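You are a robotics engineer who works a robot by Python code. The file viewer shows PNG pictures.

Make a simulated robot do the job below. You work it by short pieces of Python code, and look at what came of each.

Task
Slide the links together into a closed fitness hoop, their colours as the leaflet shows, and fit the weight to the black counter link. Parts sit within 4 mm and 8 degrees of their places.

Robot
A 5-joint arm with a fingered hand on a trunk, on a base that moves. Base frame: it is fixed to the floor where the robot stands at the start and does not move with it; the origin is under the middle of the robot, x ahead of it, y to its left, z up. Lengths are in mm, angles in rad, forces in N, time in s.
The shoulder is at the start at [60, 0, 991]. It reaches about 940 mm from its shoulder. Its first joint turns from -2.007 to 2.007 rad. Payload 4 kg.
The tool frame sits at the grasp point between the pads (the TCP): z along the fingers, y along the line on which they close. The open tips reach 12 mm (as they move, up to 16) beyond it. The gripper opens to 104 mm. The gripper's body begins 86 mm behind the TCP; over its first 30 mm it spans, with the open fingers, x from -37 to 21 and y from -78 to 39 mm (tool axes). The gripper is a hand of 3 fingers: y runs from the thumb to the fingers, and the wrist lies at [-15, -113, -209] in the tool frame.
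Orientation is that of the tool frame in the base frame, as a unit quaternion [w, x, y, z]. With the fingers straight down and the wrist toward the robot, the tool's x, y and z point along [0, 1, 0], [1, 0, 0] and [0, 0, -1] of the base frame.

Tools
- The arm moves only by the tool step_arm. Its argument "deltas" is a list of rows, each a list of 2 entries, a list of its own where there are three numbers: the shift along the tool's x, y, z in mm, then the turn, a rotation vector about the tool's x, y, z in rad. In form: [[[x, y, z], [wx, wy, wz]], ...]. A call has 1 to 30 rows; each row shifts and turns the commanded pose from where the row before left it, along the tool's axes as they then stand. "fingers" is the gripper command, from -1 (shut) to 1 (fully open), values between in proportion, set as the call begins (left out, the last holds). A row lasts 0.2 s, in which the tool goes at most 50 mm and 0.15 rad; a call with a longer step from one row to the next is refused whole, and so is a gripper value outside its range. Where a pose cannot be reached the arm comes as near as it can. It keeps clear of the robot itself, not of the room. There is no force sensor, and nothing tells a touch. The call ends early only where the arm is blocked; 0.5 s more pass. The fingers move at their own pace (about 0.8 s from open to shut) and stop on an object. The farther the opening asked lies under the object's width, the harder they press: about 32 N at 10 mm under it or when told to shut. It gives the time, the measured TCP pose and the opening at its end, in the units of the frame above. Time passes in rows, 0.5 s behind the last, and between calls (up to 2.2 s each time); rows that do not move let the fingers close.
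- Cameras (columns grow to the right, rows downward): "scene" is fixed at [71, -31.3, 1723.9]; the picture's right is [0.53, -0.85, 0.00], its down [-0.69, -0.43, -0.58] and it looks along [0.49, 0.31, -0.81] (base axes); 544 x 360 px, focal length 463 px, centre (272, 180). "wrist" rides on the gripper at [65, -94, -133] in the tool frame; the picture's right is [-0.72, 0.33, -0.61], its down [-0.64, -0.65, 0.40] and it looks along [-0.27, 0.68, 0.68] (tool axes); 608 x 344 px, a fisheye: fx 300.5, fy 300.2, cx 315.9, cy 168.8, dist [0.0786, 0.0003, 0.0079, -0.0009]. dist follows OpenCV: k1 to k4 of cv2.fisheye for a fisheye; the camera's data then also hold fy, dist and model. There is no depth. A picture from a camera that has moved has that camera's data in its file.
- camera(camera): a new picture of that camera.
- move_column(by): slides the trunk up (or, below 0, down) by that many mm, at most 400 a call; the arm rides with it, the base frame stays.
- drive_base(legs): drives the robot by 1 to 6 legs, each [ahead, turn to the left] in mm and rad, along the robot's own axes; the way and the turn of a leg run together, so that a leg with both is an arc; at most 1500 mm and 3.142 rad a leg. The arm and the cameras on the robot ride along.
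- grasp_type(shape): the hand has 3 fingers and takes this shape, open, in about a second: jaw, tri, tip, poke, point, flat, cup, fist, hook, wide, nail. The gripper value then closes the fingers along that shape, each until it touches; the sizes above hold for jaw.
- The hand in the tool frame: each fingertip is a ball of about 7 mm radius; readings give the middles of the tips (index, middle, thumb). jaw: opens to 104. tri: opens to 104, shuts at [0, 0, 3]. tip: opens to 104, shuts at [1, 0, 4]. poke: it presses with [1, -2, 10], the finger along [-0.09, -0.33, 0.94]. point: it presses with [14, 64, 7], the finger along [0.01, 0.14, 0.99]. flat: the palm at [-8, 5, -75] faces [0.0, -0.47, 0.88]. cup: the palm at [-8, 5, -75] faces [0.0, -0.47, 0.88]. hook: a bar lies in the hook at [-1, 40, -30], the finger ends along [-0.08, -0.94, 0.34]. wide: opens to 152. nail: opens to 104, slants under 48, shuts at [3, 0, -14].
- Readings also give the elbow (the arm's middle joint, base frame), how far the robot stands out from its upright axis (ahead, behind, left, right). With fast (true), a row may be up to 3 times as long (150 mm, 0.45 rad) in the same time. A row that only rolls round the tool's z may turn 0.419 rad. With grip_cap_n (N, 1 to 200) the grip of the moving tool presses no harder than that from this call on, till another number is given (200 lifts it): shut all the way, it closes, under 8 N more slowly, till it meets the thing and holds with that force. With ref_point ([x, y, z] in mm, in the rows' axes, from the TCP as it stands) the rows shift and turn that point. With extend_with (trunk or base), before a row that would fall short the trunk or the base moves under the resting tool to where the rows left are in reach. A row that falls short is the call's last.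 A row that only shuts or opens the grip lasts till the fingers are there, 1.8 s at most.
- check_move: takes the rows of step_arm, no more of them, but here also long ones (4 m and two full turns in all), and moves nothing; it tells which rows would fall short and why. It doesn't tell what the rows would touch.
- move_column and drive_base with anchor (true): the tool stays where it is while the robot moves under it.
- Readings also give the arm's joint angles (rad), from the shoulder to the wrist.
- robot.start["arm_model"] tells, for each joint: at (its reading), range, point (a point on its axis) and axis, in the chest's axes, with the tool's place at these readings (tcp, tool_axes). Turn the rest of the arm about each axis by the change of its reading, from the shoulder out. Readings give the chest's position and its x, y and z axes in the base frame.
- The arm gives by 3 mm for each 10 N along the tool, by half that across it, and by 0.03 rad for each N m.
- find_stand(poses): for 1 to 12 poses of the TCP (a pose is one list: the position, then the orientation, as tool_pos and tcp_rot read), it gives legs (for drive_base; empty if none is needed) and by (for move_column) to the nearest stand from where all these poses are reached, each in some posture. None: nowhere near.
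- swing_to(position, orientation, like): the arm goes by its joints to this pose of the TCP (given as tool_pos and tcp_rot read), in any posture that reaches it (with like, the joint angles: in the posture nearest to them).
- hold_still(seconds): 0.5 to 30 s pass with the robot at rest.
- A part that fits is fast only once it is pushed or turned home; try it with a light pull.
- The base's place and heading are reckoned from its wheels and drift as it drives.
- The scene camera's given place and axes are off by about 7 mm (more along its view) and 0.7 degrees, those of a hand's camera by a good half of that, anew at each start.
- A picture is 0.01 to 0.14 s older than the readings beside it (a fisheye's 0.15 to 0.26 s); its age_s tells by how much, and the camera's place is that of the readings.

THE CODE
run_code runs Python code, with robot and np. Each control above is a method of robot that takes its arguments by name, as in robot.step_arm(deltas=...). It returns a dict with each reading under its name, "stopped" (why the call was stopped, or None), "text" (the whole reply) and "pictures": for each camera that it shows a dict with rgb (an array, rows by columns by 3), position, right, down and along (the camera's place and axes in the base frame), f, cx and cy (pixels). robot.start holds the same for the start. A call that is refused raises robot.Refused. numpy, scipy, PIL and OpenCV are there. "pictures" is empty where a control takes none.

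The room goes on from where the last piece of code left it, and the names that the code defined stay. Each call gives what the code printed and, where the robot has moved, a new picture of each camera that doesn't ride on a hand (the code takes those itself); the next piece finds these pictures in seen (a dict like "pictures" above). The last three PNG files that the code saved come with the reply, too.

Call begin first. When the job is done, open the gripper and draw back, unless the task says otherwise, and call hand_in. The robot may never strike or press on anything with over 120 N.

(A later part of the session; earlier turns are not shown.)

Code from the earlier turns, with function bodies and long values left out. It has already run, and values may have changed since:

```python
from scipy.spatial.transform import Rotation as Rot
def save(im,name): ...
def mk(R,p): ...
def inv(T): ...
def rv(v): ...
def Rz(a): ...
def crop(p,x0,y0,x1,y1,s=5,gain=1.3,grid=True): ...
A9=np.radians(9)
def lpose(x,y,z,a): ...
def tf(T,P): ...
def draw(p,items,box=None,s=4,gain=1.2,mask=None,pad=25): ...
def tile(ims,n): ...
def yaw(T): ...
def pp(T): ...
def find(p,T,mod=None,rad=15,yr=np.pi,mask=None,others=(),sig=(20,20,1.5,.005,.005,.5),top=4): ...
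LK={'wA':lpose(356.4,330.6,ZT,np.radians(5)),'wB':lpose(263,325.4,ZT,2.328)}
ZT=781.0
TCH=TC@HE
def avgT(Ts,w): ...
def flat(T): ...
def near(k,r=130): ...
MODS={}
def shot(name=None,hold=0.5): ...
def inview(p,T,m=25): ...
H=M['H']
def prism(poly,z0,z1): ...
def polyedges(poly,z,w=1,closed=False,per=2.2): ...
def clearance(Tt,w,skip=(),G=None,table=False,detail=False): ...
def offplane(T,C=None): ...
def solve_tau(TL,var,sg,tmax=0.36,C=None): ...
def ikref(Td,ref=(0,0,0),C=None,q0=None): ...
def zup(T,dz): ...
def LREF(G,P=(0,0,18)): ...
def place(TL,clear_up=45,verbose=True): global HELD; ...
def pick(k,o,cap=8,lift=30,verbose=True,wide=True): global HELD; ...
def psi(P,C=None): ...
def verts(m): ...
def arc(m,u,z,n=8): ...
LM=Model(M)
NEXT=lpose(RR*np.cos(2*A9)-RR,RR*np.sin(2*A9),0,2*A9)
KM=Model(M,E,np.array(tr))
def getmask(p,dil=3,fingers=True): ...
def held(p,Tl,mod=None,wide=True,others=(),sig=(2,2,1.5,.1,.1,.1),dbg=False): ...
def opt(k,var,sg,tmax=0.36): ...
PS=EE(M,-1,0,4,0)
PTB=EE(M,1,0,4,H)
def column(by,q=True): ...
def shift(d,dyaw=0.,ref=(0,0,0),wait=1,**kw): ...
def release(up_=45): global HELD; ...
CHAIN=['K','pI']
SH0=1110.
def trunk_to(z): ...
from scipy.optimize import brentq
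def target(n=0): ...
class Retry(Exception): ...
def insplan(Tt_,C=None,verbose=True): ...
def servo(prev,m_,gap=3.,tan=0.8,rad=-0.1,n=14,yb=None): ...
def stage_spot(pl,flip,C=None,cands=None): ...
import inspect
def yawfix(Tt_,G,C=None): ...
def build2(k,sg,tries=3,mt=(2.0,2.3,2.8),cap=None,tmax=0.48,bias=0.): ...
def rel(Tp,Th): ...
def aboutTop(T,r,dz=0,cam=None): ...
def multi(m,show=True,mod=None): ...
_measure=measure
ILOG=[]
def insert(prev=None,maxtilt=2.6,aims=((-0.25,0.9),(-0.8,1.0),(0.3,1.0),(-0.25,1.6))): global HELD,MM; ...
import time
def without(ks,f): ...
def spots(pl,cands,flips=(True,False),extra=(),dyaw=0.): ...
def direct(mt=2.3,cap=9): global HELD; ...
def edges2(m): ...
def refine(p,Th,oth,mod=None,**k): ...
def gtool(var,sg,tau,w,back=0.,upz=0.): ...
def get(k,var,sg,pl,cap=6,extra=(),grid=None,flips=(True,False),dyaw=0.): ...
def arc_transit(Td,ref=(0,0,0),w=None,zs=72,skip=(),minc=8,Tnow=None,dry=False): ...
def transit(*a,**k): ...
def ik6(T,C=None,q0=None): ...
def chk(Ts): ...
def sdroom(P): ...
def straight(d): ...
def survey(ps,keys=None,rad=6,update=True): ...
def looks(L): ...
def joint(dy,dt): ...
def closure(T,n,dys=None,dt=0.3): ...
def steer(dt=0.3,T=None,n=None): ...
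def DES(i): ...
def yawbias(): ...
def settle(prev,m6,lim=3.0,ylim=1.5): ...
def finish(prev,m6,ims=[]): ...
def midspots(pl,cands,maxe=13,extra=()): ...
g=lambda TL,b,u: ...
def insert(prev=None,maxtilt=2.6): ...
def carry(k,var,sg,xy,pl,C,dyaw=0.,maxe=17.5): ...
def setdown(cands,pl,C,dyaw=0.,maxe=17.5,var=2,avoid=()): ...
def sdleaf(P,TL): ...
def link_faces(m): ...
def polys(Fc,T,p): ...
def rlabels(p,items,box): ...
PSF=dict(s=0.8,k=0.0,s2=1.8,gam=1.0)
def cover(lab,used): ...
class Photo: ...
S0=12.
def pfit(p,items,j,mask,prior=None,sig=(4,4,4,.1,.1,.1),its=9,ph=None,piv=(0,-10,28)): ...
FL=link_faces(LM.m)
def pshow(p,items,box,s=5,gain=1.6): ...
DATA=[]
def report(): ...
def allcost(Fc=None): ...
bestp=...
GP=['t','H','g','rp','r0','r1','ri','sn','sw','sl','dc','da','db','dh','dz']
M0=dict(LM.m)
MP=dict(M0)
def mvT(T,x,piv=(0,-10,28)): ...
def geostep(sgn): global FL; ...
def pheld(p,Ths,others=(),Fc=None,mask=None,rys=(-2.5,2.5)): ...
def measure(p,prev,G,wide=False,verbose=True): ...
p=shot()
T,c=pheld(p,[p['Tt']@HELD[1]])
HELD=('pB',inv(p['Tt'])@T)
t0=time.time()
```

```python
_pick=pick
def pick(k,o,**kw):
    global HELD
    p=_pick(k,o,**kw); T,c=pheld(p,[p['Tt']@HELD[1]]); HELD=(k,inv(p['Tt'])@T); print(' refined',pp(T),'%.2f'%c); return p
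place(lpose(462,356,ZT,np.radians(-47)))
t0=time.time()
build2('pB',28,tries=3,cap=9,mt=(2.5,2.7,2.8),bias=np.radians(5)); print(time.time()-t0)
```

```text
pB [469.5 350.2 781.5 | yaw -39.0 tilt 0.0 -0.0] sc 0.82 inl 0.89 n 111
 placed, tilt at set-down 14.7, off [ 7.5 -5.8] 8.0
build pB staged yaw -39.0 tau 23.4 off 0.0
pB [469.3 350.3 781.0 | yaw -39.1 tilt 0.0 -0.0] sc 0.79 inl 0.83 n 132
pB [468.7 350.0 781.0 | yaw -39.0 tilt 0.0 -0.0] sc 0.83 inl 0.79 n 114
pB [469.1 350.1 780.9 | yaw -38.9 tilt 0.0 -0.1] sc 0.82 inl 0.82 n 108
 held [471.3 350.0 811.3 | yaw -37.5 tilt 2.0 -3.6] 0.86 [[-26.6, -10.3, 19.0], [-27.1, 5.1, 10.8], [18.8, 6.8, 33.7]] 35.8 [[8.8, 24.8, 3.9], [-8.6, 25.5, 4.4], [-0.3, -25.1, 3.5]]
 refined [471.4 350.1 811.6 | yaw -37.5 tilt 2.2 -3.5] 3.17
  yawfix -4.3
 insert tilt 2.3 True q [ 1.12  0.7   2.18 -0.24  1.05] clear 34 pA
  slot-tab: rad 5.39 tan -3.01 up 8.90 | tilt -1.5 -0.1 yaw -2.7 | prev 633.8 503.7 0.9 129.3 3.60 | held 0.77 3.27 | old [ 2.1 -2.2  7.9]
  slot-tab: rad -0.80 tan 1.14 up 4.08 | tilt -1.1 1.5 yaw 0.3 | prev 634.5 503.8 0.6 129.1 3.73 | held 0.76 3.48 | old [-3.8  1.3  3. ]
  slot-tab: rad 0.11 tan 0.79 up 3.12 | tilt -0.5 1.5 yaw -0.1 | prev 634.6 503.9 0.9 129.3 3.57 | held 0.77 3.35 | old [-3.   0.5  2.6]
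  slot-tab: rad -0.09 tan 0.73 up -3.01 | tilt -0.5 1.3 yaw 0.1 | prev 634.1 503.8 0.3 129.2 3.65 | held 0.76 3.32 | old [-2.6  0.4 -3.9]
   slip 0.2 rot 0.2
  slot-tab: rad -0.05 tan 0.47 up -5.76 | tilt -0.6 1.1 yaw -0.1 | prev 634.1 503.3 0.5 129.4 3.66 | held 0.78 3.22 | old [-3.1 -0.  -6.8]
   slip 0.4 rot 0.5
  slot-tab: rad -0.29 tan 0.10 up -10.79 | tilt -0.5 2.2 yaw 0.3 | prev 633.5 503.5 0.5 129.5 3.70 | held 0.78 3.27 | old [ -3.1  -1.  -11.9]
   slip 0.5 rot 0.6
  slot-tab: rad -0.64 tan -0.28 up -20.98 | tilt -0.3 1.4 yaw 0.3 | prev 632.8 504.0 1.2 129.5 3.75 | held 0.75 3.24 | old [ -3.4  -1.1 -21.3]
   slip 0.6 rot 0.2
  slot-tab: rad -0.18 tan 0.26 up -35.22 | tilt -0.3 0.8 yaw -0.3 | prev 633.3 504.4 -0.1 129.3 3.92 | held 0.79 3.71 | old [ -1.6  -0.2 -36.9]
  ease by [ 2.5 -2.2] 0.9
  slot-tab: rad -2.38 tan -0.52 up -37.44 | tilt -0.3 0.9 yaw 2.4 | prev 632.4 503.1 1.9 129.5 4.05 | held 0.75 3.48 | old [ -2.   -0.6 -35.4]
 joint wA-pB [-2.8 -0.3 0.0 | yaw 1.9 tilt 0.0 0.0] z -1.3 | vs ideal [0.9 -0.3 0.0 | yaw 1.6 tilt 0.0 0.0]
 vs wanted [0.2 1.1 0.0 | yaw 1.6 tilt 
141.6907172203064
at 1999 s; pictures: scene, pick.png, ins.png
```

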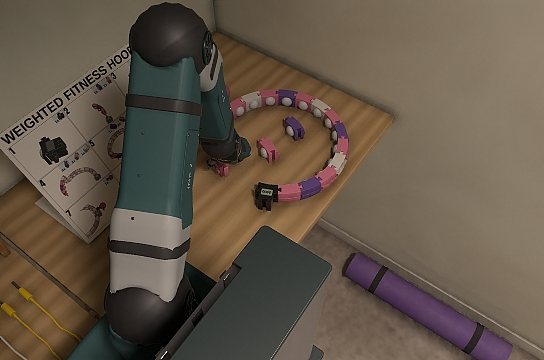

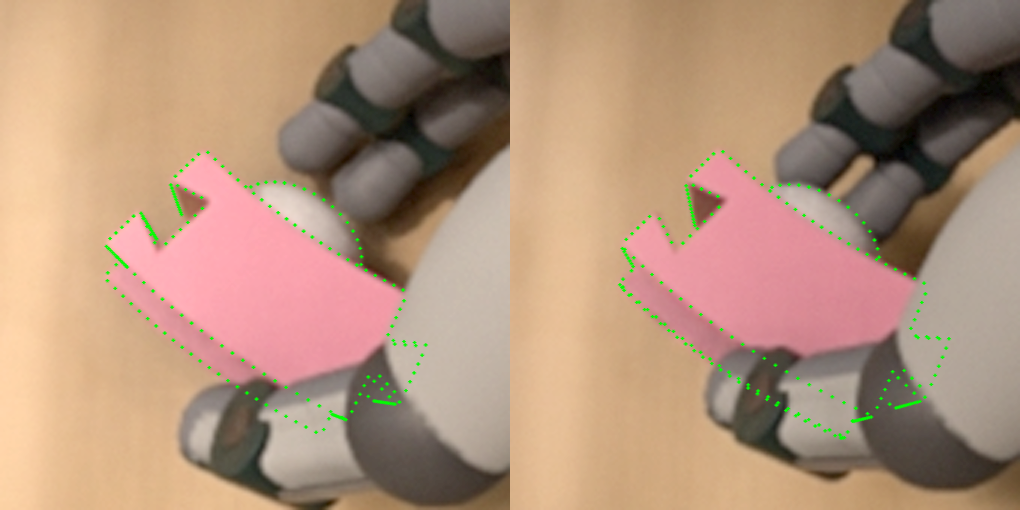

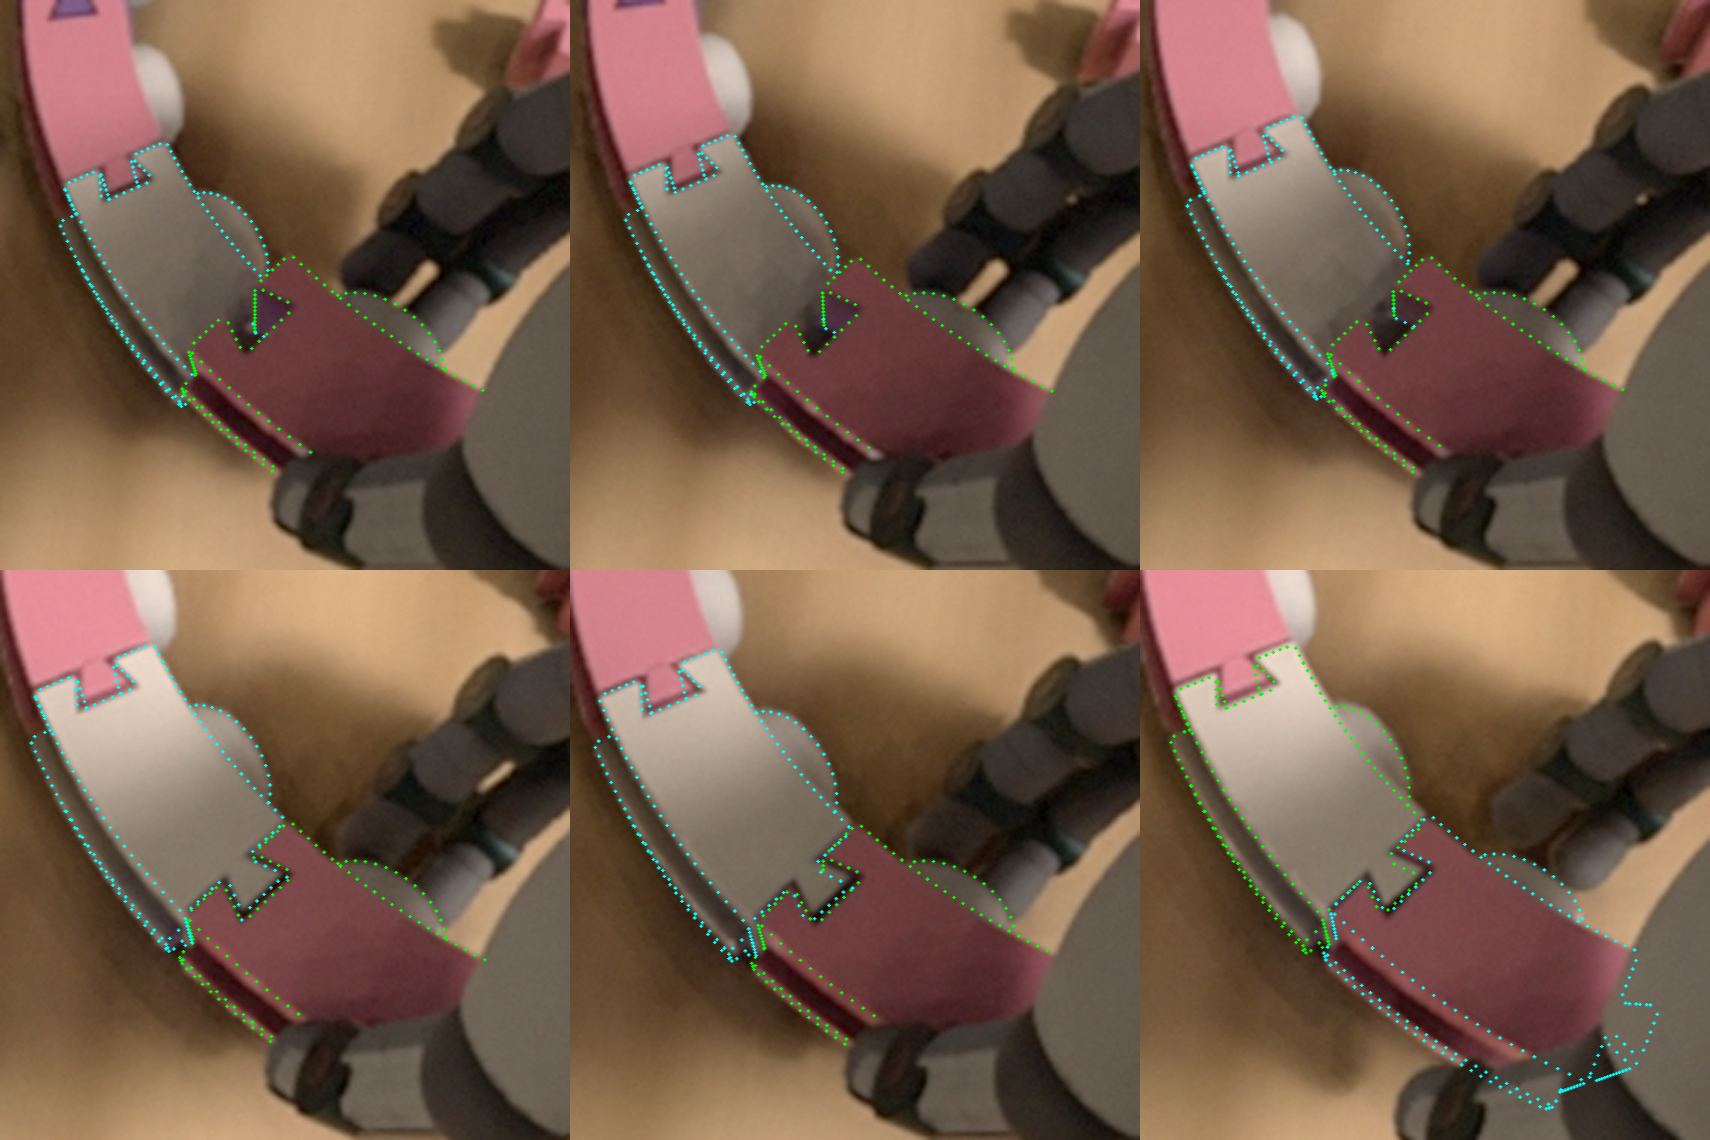

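```python
shift([0,0,45])
ps=looks([(590,400,120),(600,450,110),(590,340,110)])
print(np.unique(KM.tris.reshape(-1,3).round(1),axis=0)[np.unique(KM.tris.reshape(-1,3).round(1),axis=0)[:,0]>13.5].tolist()); print(KM.m)
save(tile([draw(q,[(LK[k],MODS.get(k,LM)) for k in ('K','pI','pB','wA') if inview(q,LK[k],5)],(60,0,400,344),2.5,1.7) if False else crop(q,60,0,400,344,2,1.7,False) for q in ps],3),'v.png')
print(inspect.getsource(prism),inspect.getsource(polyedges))
```

```text
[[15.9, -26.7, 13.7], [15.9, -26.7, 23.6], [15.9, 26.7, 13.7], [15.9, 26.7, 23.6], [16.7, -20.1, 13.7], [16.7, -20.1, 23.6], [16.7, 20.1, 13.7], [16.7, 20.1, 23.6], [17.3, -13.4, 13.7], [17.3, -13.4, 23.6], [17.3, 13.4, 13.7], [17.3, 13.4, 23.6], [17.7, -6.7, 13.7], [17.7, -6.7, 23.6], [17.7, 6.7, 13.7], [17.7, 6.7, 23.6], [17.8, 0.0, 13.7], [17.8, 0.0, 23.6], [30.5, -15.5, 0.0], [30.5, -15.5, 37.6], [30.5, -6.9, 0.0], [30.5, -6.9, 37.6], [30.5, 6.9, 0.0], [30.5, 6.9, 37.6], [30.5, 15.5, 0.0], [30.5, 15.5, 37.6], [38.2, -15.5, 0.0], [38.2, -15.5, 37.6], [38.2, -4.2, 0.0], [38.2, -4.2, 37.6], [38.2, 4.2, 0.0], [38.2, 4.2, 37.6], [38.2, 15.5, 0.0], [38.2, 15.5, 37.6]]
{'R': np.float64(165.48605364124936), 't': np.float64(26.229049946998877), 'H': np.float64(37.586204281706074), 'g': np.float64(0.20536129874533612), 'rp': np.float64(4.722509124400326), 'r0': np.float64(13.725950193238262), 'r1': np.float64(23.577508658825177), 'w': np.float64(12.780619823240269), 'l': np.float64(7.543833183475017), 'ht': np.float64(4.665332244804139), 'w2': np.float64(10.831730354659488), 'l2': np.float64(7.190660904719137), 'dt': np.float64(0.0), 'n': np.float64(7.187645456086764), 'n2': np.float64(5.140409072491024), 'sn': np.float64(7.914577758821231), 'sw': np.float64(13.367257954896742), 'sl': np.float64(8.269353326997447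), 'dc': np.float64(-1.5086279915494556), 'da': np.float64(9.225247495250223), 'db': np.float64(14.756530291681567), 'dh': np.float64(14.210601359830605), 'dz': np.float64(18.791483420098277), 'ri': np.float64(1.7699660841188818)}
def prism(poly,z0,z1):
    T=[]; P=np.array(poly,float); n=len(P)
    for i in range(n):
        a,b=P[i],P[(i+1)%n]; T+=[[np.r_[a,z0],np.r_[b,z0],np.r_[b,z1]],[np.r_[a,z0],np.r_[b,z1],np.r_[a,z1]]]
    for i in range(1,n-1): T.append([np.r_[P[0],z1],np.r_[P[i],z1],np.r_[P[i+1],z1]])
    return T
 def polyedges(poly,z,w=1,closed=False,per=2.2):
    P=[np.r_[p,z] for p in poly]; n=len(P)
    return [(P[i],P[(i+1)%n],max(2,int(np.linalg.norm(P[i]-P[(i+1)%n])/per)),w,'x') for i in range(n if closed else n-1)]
at 2007 s; pictures: scene
```

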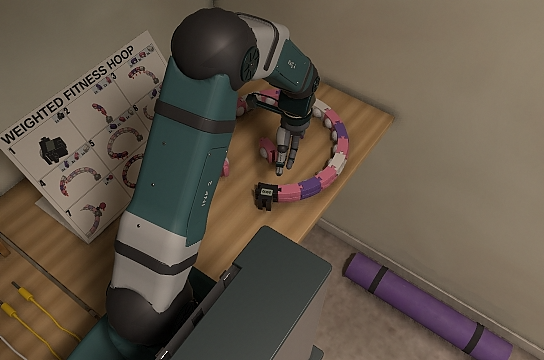

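```python
print(len(ps))
survey(ps,['K','pI','pF','wA','pB'])
save(tile([draw(q,[(LK[k],MODS.get(k,LM)) for k in ('K','pI','pB','wA')],(60,0,360,344),2,1.7) for q in ps],3),'v2.png')
save(tile([crop(q,60,0,360,344,2,1.9,False) for q in ps],3),'v3.png')
```

```text
3
K 3 588.5 313.9 -158.4 moved [0.6 0.5] spread 0.4 z [np.float64(0.4), np.float64(-0.2), np.float64(0.3)] 
pI 2 614.5 269.7 -140.3 moved [0.3 0.3] spread 0.1 z [np.float64(0.1), np.float64(-0.0)] joint [0.1 -0.5 0.0 | yaw 0.0 tilt
pF 1 678.6 530.8 111.3 moved [0.1 1.3] spread 0.0 z [np.float64(-0.0)] joint [2.6 1.2 0.0 | yaw -1.2 tilt
wA 2 633.9 503.9 130.7 moved [1.4 1.2] spread 0.3 z [np.float64(-0.3), np.float64(-0.0)] joint [-0.6 0.5 0.0 | yaw 1.3 tilt
pB 3 600.7 463.8 150.4 moved [0.  1.1] spread 0.2 z [np.float64(-0.3), np.float64(-0.1), np.float64(-0.2)] joint [-0.6 0.4 0.0 | yaw 1.7 tilt
at 2007 s; pictures: v2.png, v3.png
```

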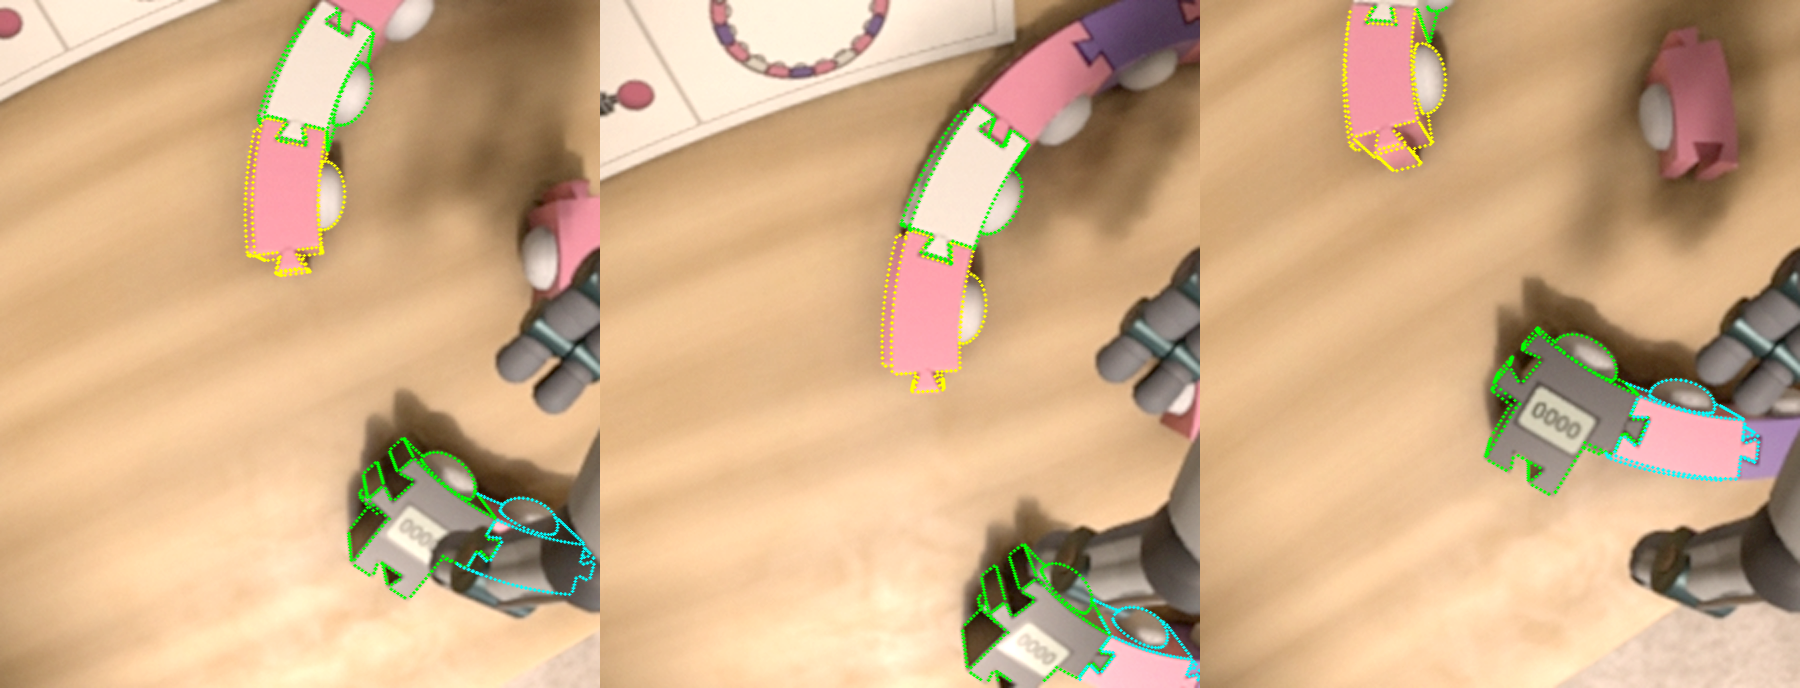

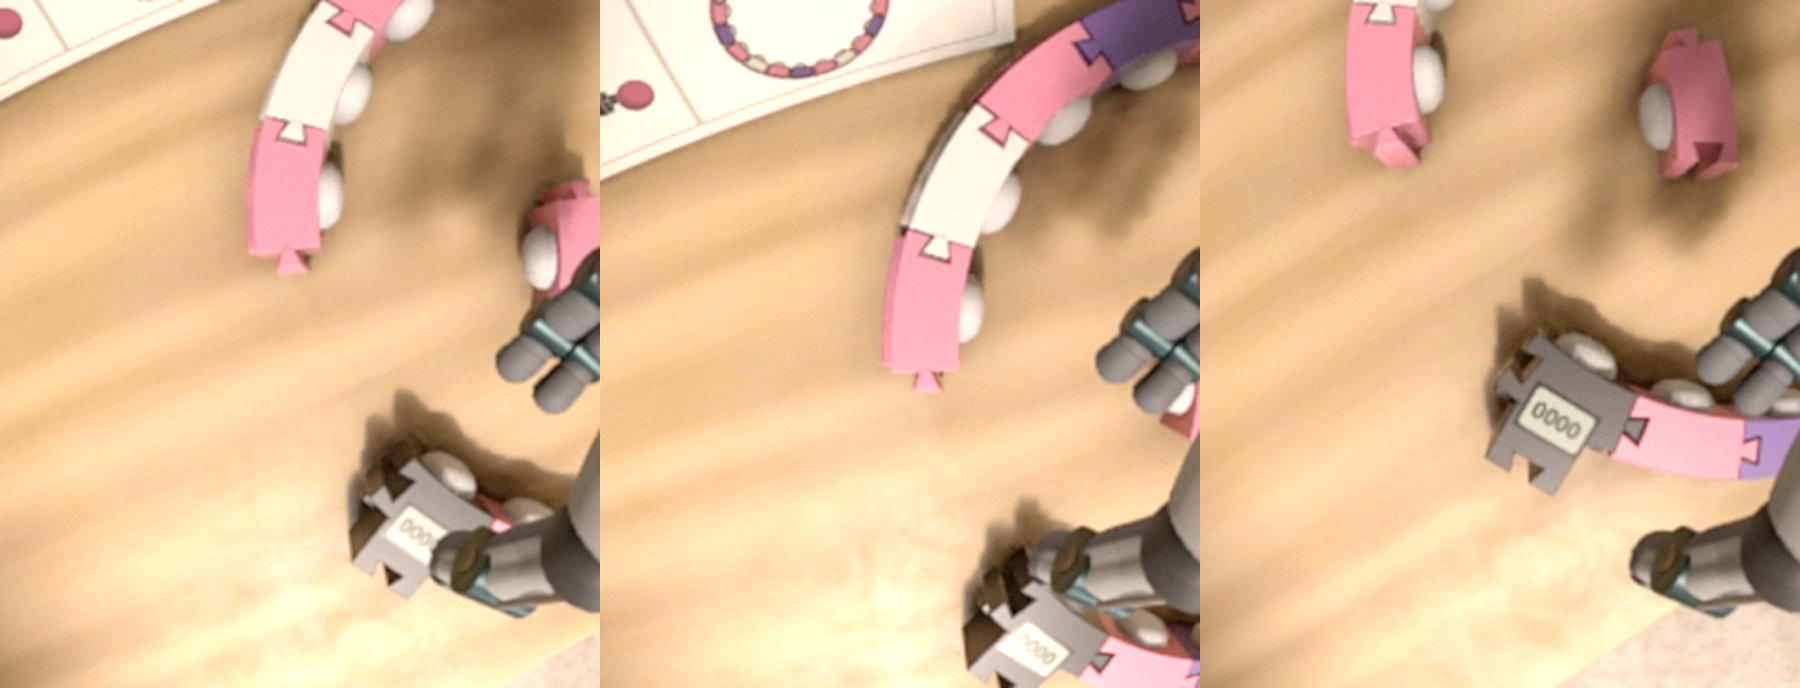

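```python
EASE=False; trunk_to(SH0)
pl=insplan(target()); o=opt('vA',2,26); w=o['wg']+9; print(o,clearance(LK['vA']@gtool(2,o['sg'],o['tau'],w,4.5,0),w,('vA',),detail=True))
MINC=3
try:
    pick('vA',o,cap=9,verbose=False); e=direct()
finally: MINC=8
```

```text
plan sg 26 tau 8.8 off 0.0 e 0.0 True True [1.19 0.67 2.1  0.08 0.55] clear 22 pA
{'var': 2, 'sg': np.float64(0.4537856055185257), 'tau': np.float64(0.16755896427884773), 'off': np.float64(0.0), 'wg': np.float64(40.99115306588877)} (np.float64(7.217397508760769), 'pA')
vA [802.1 362.3 780.7 | yaw -26.2 tilt 0.1 -0.1] sc 0.81 inl 0.78 n 195
vA [802.5 362.2 781.0 | yaw -26.2 tilt 0.0 -0.0] sc 0.83 inl 0.76 n 164
vA [802.1 361.6 780.8 | yaw -26.2 tilt 0.0 -0.0] sc 0.81 inl 0.77 n 155
 held [803.7 362.8 809.5 | yaw -26.8 tilt 1.3 -3.1] 0.89 [[-25.8, -10.8, 16.9], [-26.4, 7.7, 13.1], [19.4, 2.4, 34.9]] 34.8 [[8.9, 23.4, 3.9], [-10.0, 23.6, 4.0], [0.3, -26.3, 3.1]]
 refined [803.9 362.1 810.4 | yaw -25.9 tilt 0.2 -4.2] 3.19
direct tilt 0.7 yawfix -2.3
at 2020 s; pictures: scene, pick.png
```

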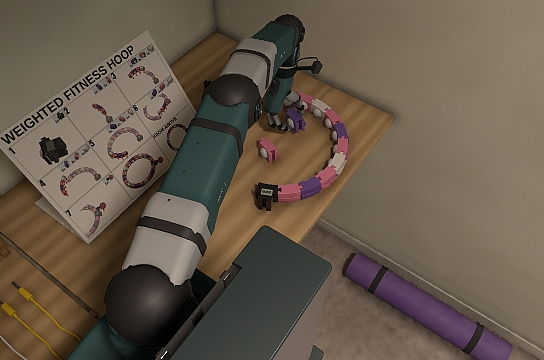

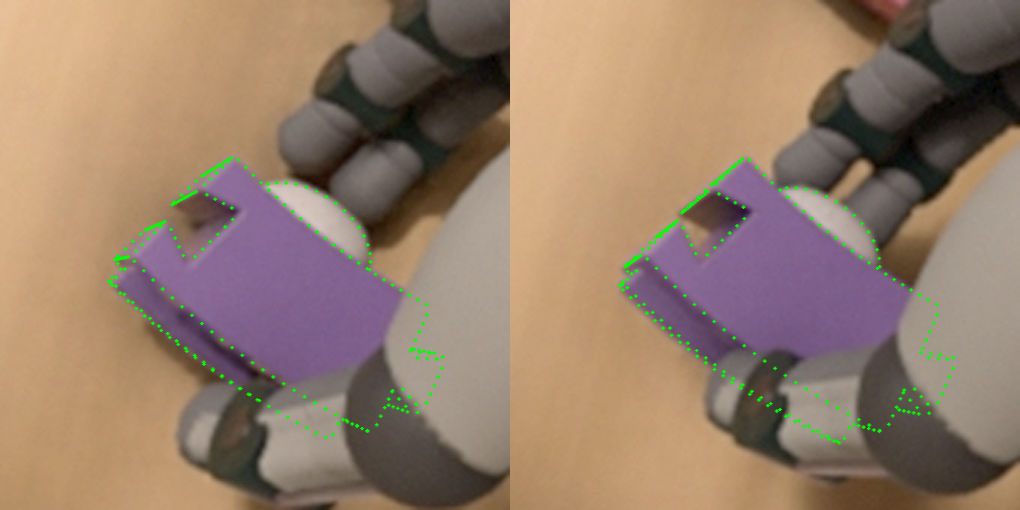

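```python
_finish=finish; HOLD=True
def finish(prev,m6,ims=[]):
    if not HOLD: return _finish(prev,m6,ims)
    save(tile(list(ims),3),'ins.png')
MINC=3
try: insert(maxtilt=2.8)
finally: MINC=8
print(pp(inv(DES(18))@MM['Th']),pp(inv(DES(18))@MM['p']['Tt']@HELD[1]))
```

```text
insert tilt 0.7 True q [1.19 0.53 2.14 0.15 0.55] clear 23 pA
  slot-tab: rad 1.75 tan -1.26 up 10.06 | tilt 0.9 -0.6 yaw 0.2 | prev 600.7 462.9 -1.7 150.6 3.61 | held 0.80 3.22 | old [ 0.2 -0.6  7.5]
  slot-tab: rad 0.31 tan 0.99 up 2.61 | tilt 1.0 -0.8 yaw -1.2 | prev 600.6 462.5 -1.6 150.9 3.66 | held 0.77 3.23 | old [-1.2  1.9  0.5]
  slot-tab: rad 0.58 tan 0.56 up -2.58 | tilt 0.4 -1.1 yaw -0.7 | prev 600.3 462.5 -1.8 151.0 3.57 | held 0.77 3.17 | old [-1.   1.8 -5.7]
   slip 0.6 rot 0.8
  slot-tab: rad 0.29 tan 0.41 up -5.33 | tilt 0.2 -0.7 yaw -0.8 | prev 600.5 463.1 -1.1 151.0 3.49 | held 0.80 3.17 | old [-0.9  0.1 -7.1]
   slip 0.9 rot 0.8
  slot-tab: rad 0.13 tan 0.63 up -10.60 | tilt 0.6 -0.6 yaw -0.9 | prev 600.2 463.0 -0.8 151.1 3.59 | held 0.79 3.27 | old [ -1.2  -0.1 -12. ]
   slip 0.8 rot 0.6
  slot-tab: rad 0.22 tan 0.46 up -21.08 | tilt 0.3 -0.9 yaw -0.7 | prev 600.4 463.1 -0.7 151.0 3.50 | held 0.79 3.20 | old [ -1.3   0.1 -21.6]
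   slip 0.6 rot 0.8
  slot-tab: rad 0.10 tan 0.31 up -38.13 | tilt 1.1 -3.1 yaw 0.6 | prev 600.0 461.2 0.3 148.9 3.61 | held 0.83 3.19 | old [  0.3  -0.1 -39.8]
[0.6 3.6 0.2 | yaw 1.9 tilt 1.1 -3.1] [-0.6 2.8 -2.4 | yaw 2.1 tilt 1.0 -0.7]
at 2034 s; pictures: scene, ins.png
```

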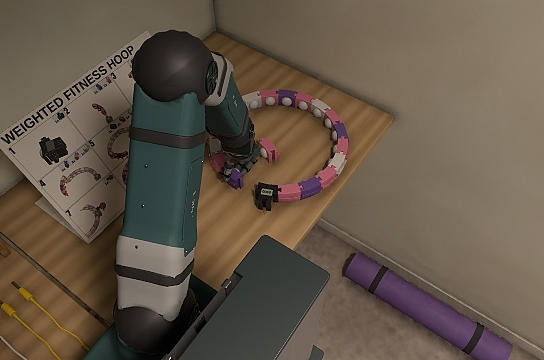

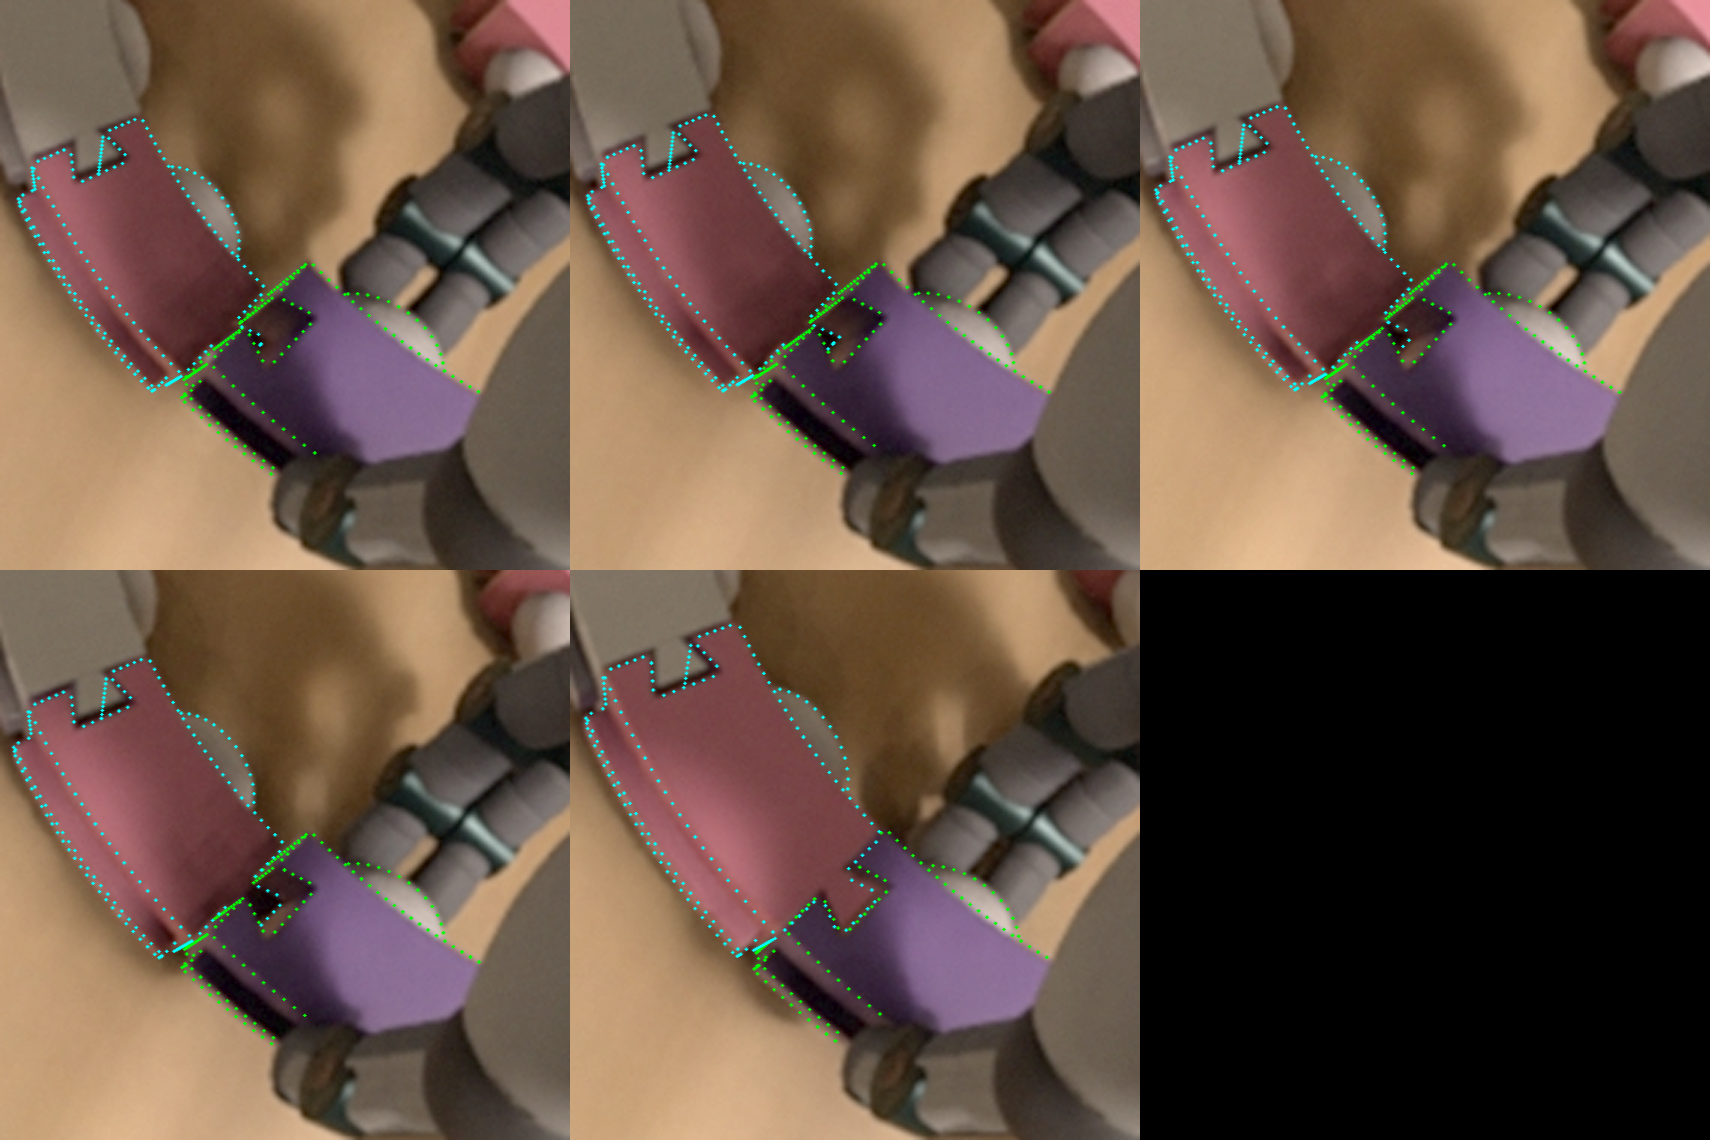

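```python
column(1.6); D=DES(18); d=D[:3,:3]@np.array([0.3,-3.8,0])
shift(d,np.radians(-2.2),LREF(HELD[1]),wait=2); column(-0.8)
LK['vA']=DES(18); LK['pB']=DES(17); release(12); CHAIN.append('vA'); trunk_to(SH0+15)
def kfaces(m,kb):
    F=link_faces(m); Hh=m['H']; V=verts(m); t=m['t']; O=np.array(arc(m,t/2,Hh)); I=np.array(arc(m,-t/2,Hh)); hw,x1,xs,mw,bw=kb['hw'],kb['x1'],kb['xs'],kb['mw'],kb['bw']
    xo=np.interp(hw,O[:,1],O[:,0]); B=np.array([(xo,-hw),(x1,-hw),(x1,-mw),(xs,-bw),(xs,bw),(x1,mw),(x1,hw),(xo,hw)]); B=np.c_[B,np.full(8,Hh)]
    def wall(l,a,b,z0,z1): P=np.array([np.r_[a[:2],z0],np.r_[b[:2],z0],np.r_[b[:2],z1],np.r_[a[:2],z1]]); return (l,P,np.cross(P[1]-P[0],P[-1]-P[0]),P.mean(0))
    Oa=np.vstack([O[O[:,1]<-hw-.5],B[:1]]); Ob=np.vstack([B[-1:],O[O[:,1]>hw+.5]])
    W=[w for w in F['walls'] if w[0] not in (2,3)]+[wall(2,a,b,0,Hh) for A in (Oa,Ob) for a,b in zip(A,A[1:])]+[wall(l,B[i],B[i+1],0,Hh) for i,l in enumerate((3,13,14,15,12,13,3))]
    for A,e in ((Oa,'S'),(Ob,'T')):
        y0=-hw if e=='S' else hw; a=np.array([xo,y0,m['r1']]); b=np.array([xo+m['rp'],y0,m['r1']]); Q=[V[e+'rit'],V[e+'rot'],b,a] if e=='S' else [a,b,V[e+'rot'],V[e+'rit']]
        Q=np.array(Q); c=Q.mean(0); W+=[wall(17,*(Q[:2] if e=='S' else Q[2:]),m['r0'],m['r1']),wall(16,Q[1],Q[2],m['r0'],m['r1']),(18,Q,np.array([0,0,1.]),c)]
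    top=np.vstack([Oa[:-1],B,Ob[1:],[V['not'],V['hot'],V['hit'],V['nit']],I[::-1],[V['mit'],V['kit'],V['kot'],V['mot']]])
    disp=np.array([(kb['dx0'],-kb['dw'],Hh),(kb['dx1'],-kb['dw'],Hh),(kb['dx1'],kb['dw'],Hh),(kb['dx0'],kb['dw'],Hh)])
    def custom(cam,vis):
        w=vis(W); w=[x for x in w if x[0] not in (16,17,18)]; r=[x for x in vis(W) if x[0] in (16,17)]+[x for x in vis(W) if x[0]==18]; dome=[(-19,F['dome'])]
        side=[x for x in w if x[0] in (3,13,14,15,12)]; body=[x for x in w if x[0] not in (3,13,14,15,12)]
        near=[x for x in r if x[1][:,1].mean()*cam[1]>0]; far=[x for x in r if x[1][:,1].mean()*cam[1]<=0]
        L=dome+body+far+side+near if cam[0]>t/2 else far+side+near+body+dome if cam[0]<-t/2 else dome+far+side+near+body
        return L+[(1,top)]
    return dict(F,custom=custom,top=top)
KB=dict(hw=15.5,x1=38.2,xs=30.3,mw=4.3,bw=7.1,dx0=3,dx1=22,dw=13); FK=kfaces(MP,KB)
def pfix(p,k,others=(),T0=None,rad=6):
    T,inf=find(p,LK[k] if T0 is None else T0,MODS.get(k,LM),rad=rad,yr=0.03,mask=p['mask'],others=near(k,70),sig=(20,20,0.7,.003,.003,.5),top=2)
    Fc=FK if k=='K' else FL; T2,ip=pfit(p,list(others)+[(T,Fc)],len(others),getmask(p,2,True),sig=(4,4,.6,.002,.002,.1),prior=lpose(*T[:2,3],ZT,yaw(T)),its=12)
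    return T2,T,inf['sc'],ip['cost']
def gap(T18,TK):
    """joint offsets at both ends if link 19 were put midway"""
    D=inv(TK@inv(NEXT)@inv(NEXT))@T18; a=tf(inv(TK@inv(NEXT)@inv(NEXT)),tf(T18,PTB))[0]-PTB; return np.r_[(Rz(A9).T@a)[:2],np.degrees(yaw(D))]
def gapsurvey(L):
    ps=looks(L); A=[];Bk=[]; ims=[]
    for q in ps:
        a=pfix(q,'vA'); b=pfix(q,'K'); A.append(a[0]); Bk.append(b[0]); print('photo',gap(a[0],b[0]).round(2),'edge',gap(a[1],b[1]).round(2),'z %.1f %.1f'%(a[0][2,3]-ZT,b[0][2,3]-ZT),np.round(a[2:]+b[2:],2))
        ims.append(pshow(q,[(a[0],FL),(b[0],FK)],(140,20,320,280)))
    LK['vA']=flat(avgT(A,[1/len(A)]*len(A))); LK['K']=flat(avgT(Bk,[1/len(A)]*len(A))); print('mean gap (rad, tan, yaw)',gap(LK['vA'],LK['K']).round(2)); save(tile(ims[:2],2),'gap.png'); return ps
VIEWS=[(600,355,105),(585,345,120),(610,365,125)]
ps=gapsurvey(VIEWS)
```

```text
photo [-0.3  -1.75  1.62] edge [-0.93 -1.42  1.56] z -0.4 0.7 [0.81 4.42 0.68 4.37]
photo [-1.11 -1.59  1.68] edge [-1.09 -1.32  1.55] z -0.5 0.2 [0.77 4.27 0.68 4.28]
photo [-0.62 -1.34  1.27] edge [-0.87 -1.02  1.56] z -0.6 0.4 [0.84 4.58 0.68 4.53]
mean gap (rad, tan, yaw) [-0.68 -1.56  1.52]
at 2044 s; pictures: scene, gap.png
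```

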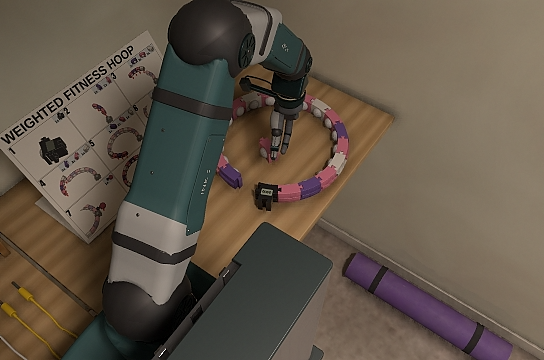

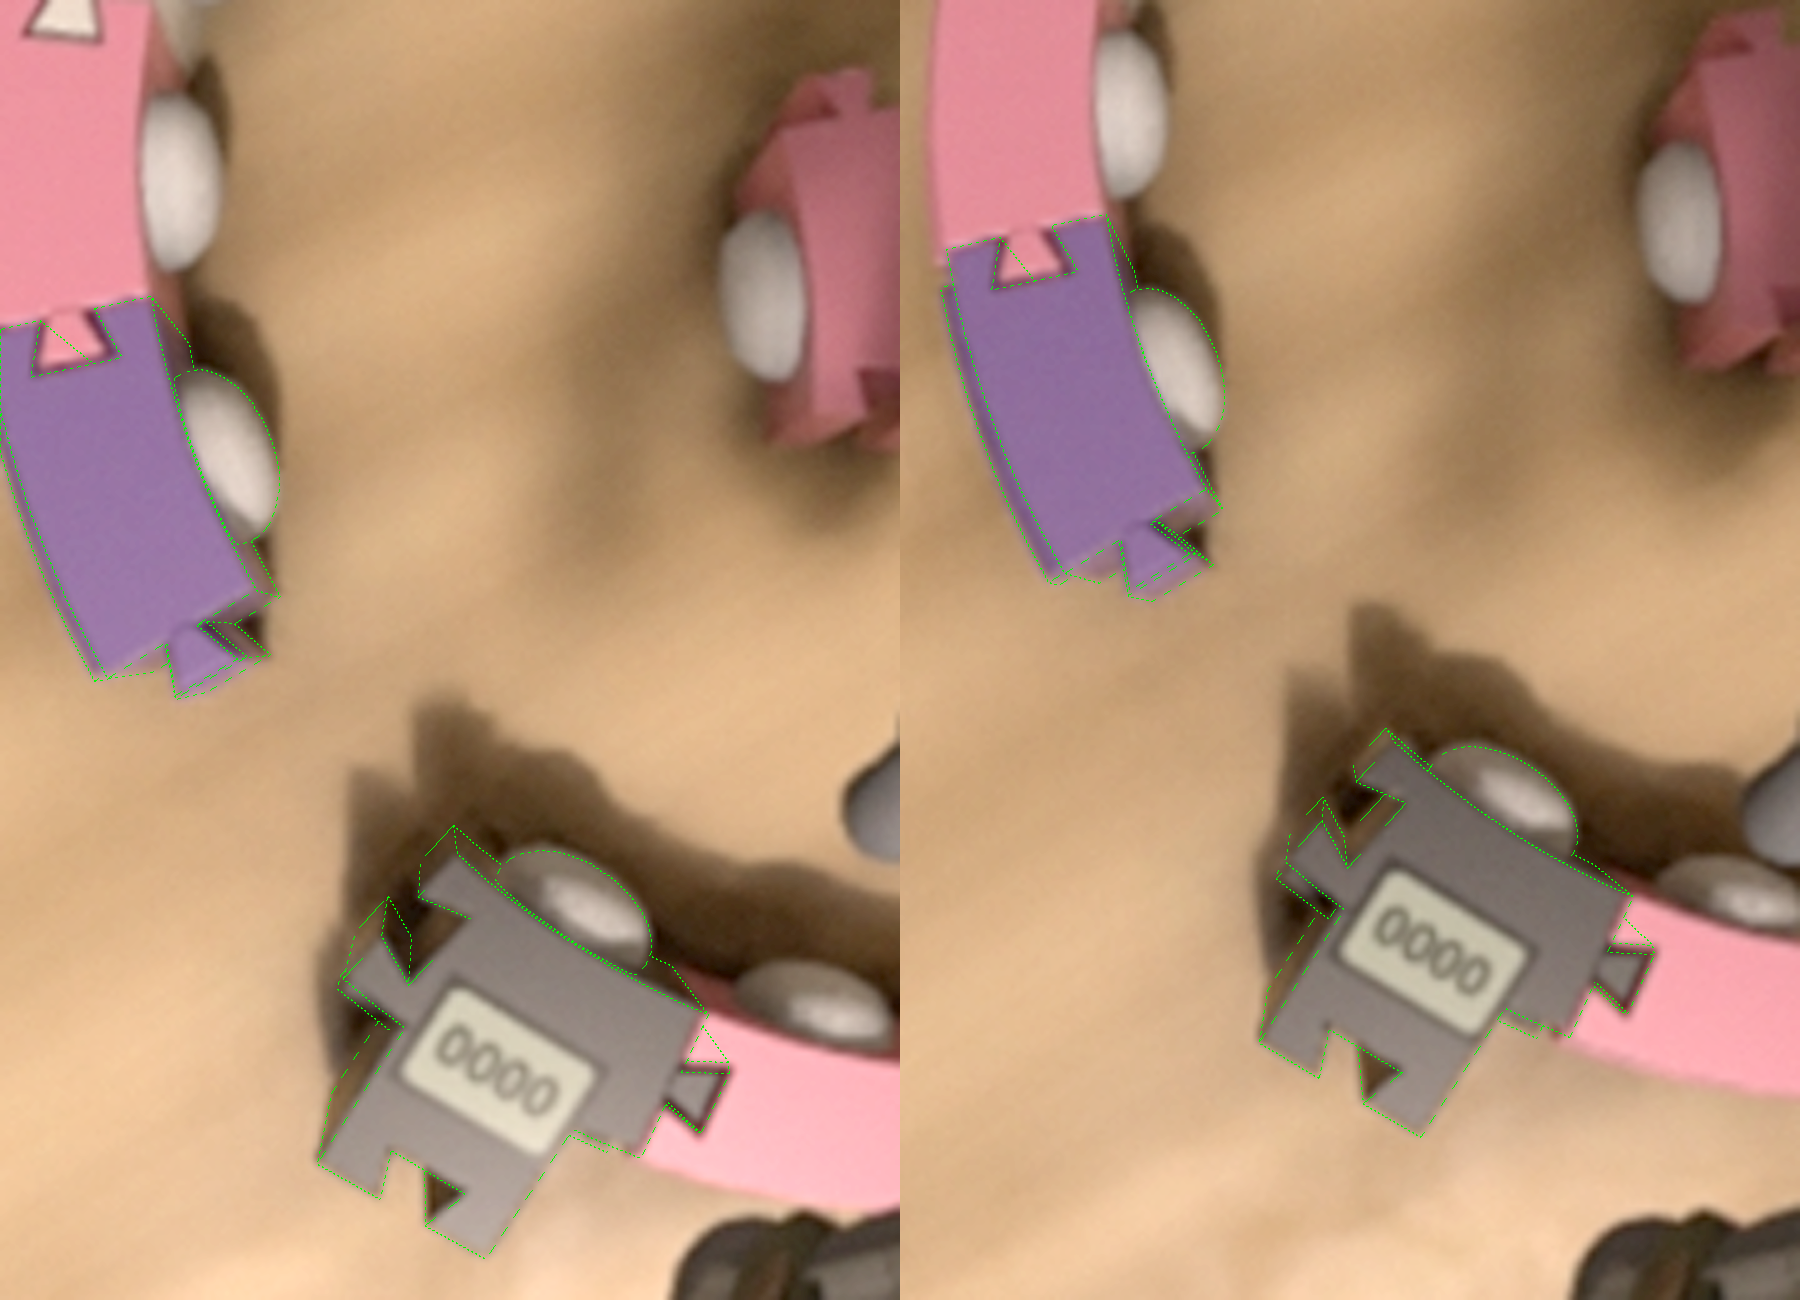

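```python
def T19(): return LK['K']@inv(joint(0,0.3))
for sg in (15,18,22):
    tau,off=solve_tau(T19(),1,np.radians(sg),0.4); T=T19()@gtool(1,np.radians(sg),tau,38); F,q,e,ok=ikref(T); print(sg,'tau %.1f'%np.degrees(tau),q.round(2),ok,clearance(F,56,('pA',),detail=True),'cam in link',tf(inv(T19())@T@TCH,[0,0,0])[0].round())
def stage1(xy,sg,tau,near_=True):
    base=psi(xy)+(np.pi if near_ else 0); f=lambda a: offplane(lpose(xy[0],xy[1],ZT,base+a)@gtool(1,np.radians(sg),tau,40)); return lpose(xy[0],xy[1],ZT,base+brentq(f,-1.5,1.5))
SG19=18; tau19=solve_tau(T19(),1,np.radians(SG19),0.4)[0]; TS=stage1((740,370),SG19,tau19,False); print(pp(TS))
pick('pA',opt('pA',1,22),cap=6,verbose=False); print(ikref(TS@inv(HELD[1]),LREF(HELD[1]))[1:]); place(TS)
```

```text
15 tau 7.4 [ 1.16  0.86  1.77  0.92 -2.81] True (np.float64(18.304267723615702), 'vA') cam in link [-58.  47. 182.]
18 tau 6.3 [ 1.16  0.82  1.82  0.84 -2.81] True (np.float64(17.83528103921148), 'vA') cam in link [-49.  49. 185.]
22 tau 4.9 [ 1.16  0.78  1.9   0.74 -2.82] True (np.float64(17.356229115794626), 'vA') cam in link [-37.  53. 189.]
[740.0 370.0 781.0 | yaw -7.0 tilt 0.0 0.0]
pA [702.0 379.8 781.1 | yaw -26.4 tilt 0.0 0.0] sc 0.84 inl 0.63 n 229
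pA [701.7 380.5 781.7 | yaw -26.4 tilt 0.1 -0.0] sc 0.78 inl 0.62 n 191
pA [701.9 380.8 781.6 | yaw -26.4 tilt 0.0 -0.0] sc 0.75 inl 0.67 n 160
 held [699.8 382.6 811.1 | yaw -27.1 tilt -2.2 0.4] 0.81 [[22.8, 10.9, 14.9], [22.8, -6.5, 11.2], [-23.3, -2.6, 32.5]] 36.3 [[10.1, 24.3, 4.4], [-7.7, 23.8, 3.9], [1.9, -26.2, 2.7]]
 refined [700.2 382.3 811.2 | yaw -26.8 tilt -1.5 -0.3] 3.25
(array([1.342, 0.931, 1.563, 0.338, 0.311]), np.float64(8.452361079415557), np.True_)
pA [739.4 369.8 781.2 | yaw -7.7 tilt 0.1 -0.0] sc 0.83 inl 0.76 n 242
 placed, tilt at set-down 8.5, off [-0.6 -0.2] -0.7
at 2062 s; pictures: scene, pick.png
```

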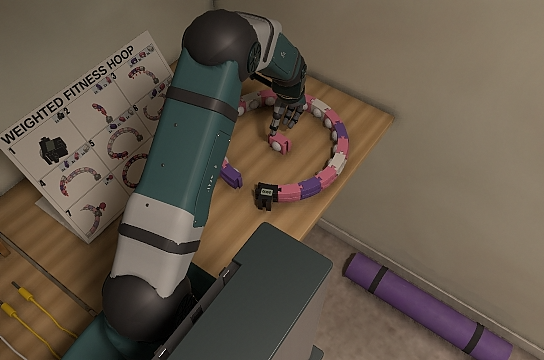

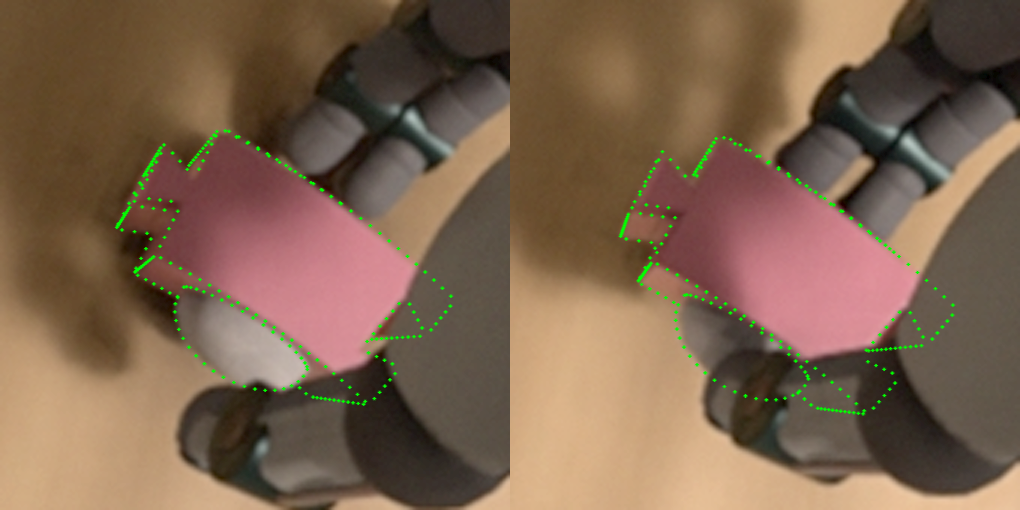

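```python
K18=inv(LK['K'])@LK['vA']; PTb=np.r_[PTB[:2],0.]; PSt=np.r_[PS[:2],H]
def m19(p,G,wide=False,verbose=True,fixK=None):
    Th0=p['Tt']@G; mask=getmask(p,2,True)
    Tk,ik_=find(p,LK['K'],KM,rad=5,yr=0.025,mask=p['mask'],others=[(Th0,LM),(LK['pI'],LM)],sig=(20,20,0.6,.004,.004,.5),top=2)
    Th,ih=held(p,Th0,LM,wide=wide,sig=(1.5,1.5,0.8,.03,.03,.03),others=[(Tk,KM)]); T1=Tk@joint(0,-0.4)
    Th,c=pheld(p,[Th,Th0],[(T1,FL),(Tk,FK)],mask=mask)
    Tk,ip=pfit(p,[(T1,FL),(Tk,FK),(Th,FL)],1,mask,sig=(4,4,.8,.002,.002,.1),prior=lpose(*Tk[:2,3],ZT,yaw(Tk)),its=12)
    Rk=Rz(yaw(Tk)-A9); d=Rk.T@(tf(Th,PTb)[0]-tf(Tk,PSt)[0]); d[1]*=-1      # + = gap open
    Tn=lpose(*Tk[:3,3],yaw(Tk))@inv(NEXT); r=np.degrees(Rot.from_matrix(Tn[:3,:3].T@Th[:3,:3]).as_rotvec())
    T18=lpose(*Tk[:3,3],yaw(Tk))@K18; d2,r2=rel(T18,Th)
    if verbose: print('  tab: rad %.2f gap %.2f up %.2f | slot: rad %.2f gap %.2f up %.2f yaw %.1f | tilt %.1f %.1f yaw %.1f | K %.1f %.1f %.1f %.1f | %.2f %.2f %.2f %.2f'%(*d,*d2,r2[2],*r,*Tk[:2,3],Tk[2,3]-ZT,np.degrees(yaw(Tk)),ik_['sc'],ip['cost'],ih['sc'],c))
    return dict(p=p,Th=Th,Tk=Tk,T1=T1,d=d,d2=d2,r=r,Rk=Rk,Tn=Tn,G=inv(p['Tt'])@Th,c=c)
def s19(m,box=(200,110,380,290)): return pshow(m['p'],[(m['T1'],FL),(m['Tk'],FK),(m['Th'],FL)],box,gain=1.9)
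pick('pA',opt('pA',1,SG19),cap=10,verbose=False); G=HELD[1]; ref=tf(G,PTb)[0]
Tt_=zup(T19(),H+9); F,q,e,ok=ikref(Tt_@inv(G),ref); print('tilt %.1f'%e,ok,q.round(2),np.degrees(yawfix(Tt_,G)))
transit(Tt_@inv(G),ref,skip=('K','vA')); p=shot(); m=m19(p,G); HELD=('pA',m['G'])
save(tile([s19(m),crop(p,200,110,380,290,5,1.9,False)],2),'ins.png')
```

```text
pA [739.5 369.5 780.7 | yaw -7.7 tilt 0.1 -0.0] sc 0.81 inl 0.77 n 215
pA [738.6 369.7 780.8 | yaw -8.0 tilt 0.1 0.0] sc 0.71 inl 0.76 n 162
pA [738.8 370.1 781.4 | yaw -8.0 tilt 0.1 0.0] sc 0.66 inl 0.78 n 147
 held [740.4 370.0 811.0 | yaw -6.7 tilt -0.7 0.2] 0.7 [[22.1, 8.9, 13.1], [22.3, -7.6, 11.0], [-26.7, -0.8, 29.1]] 36.9 [[8.5, 24.9, 4.2], [-8.1, 25.4, 4.1], [-0.1, -26.7, 2.8]]
 refined [739.9 370.2 813.0 | yaw -6.7 tilt -1.2 0.3] 3.27
tilt 0.9 True [ 1.16  0.73  1.83  0.94 -2.79] -2.130758752202288
  tab: rad 0.85 gap -1.42 up 7.10 | slot: rad 0.37 gap 3.04 up 7.52 yaw -2.4 | tilt -0.5 1.2 yaw -0.9 | K 588.9 313.7 1.1 -158.4 | 0.73 4.31 0.80 3.75
at 2078 s; pictures: scene, pick.png, ins.png
```

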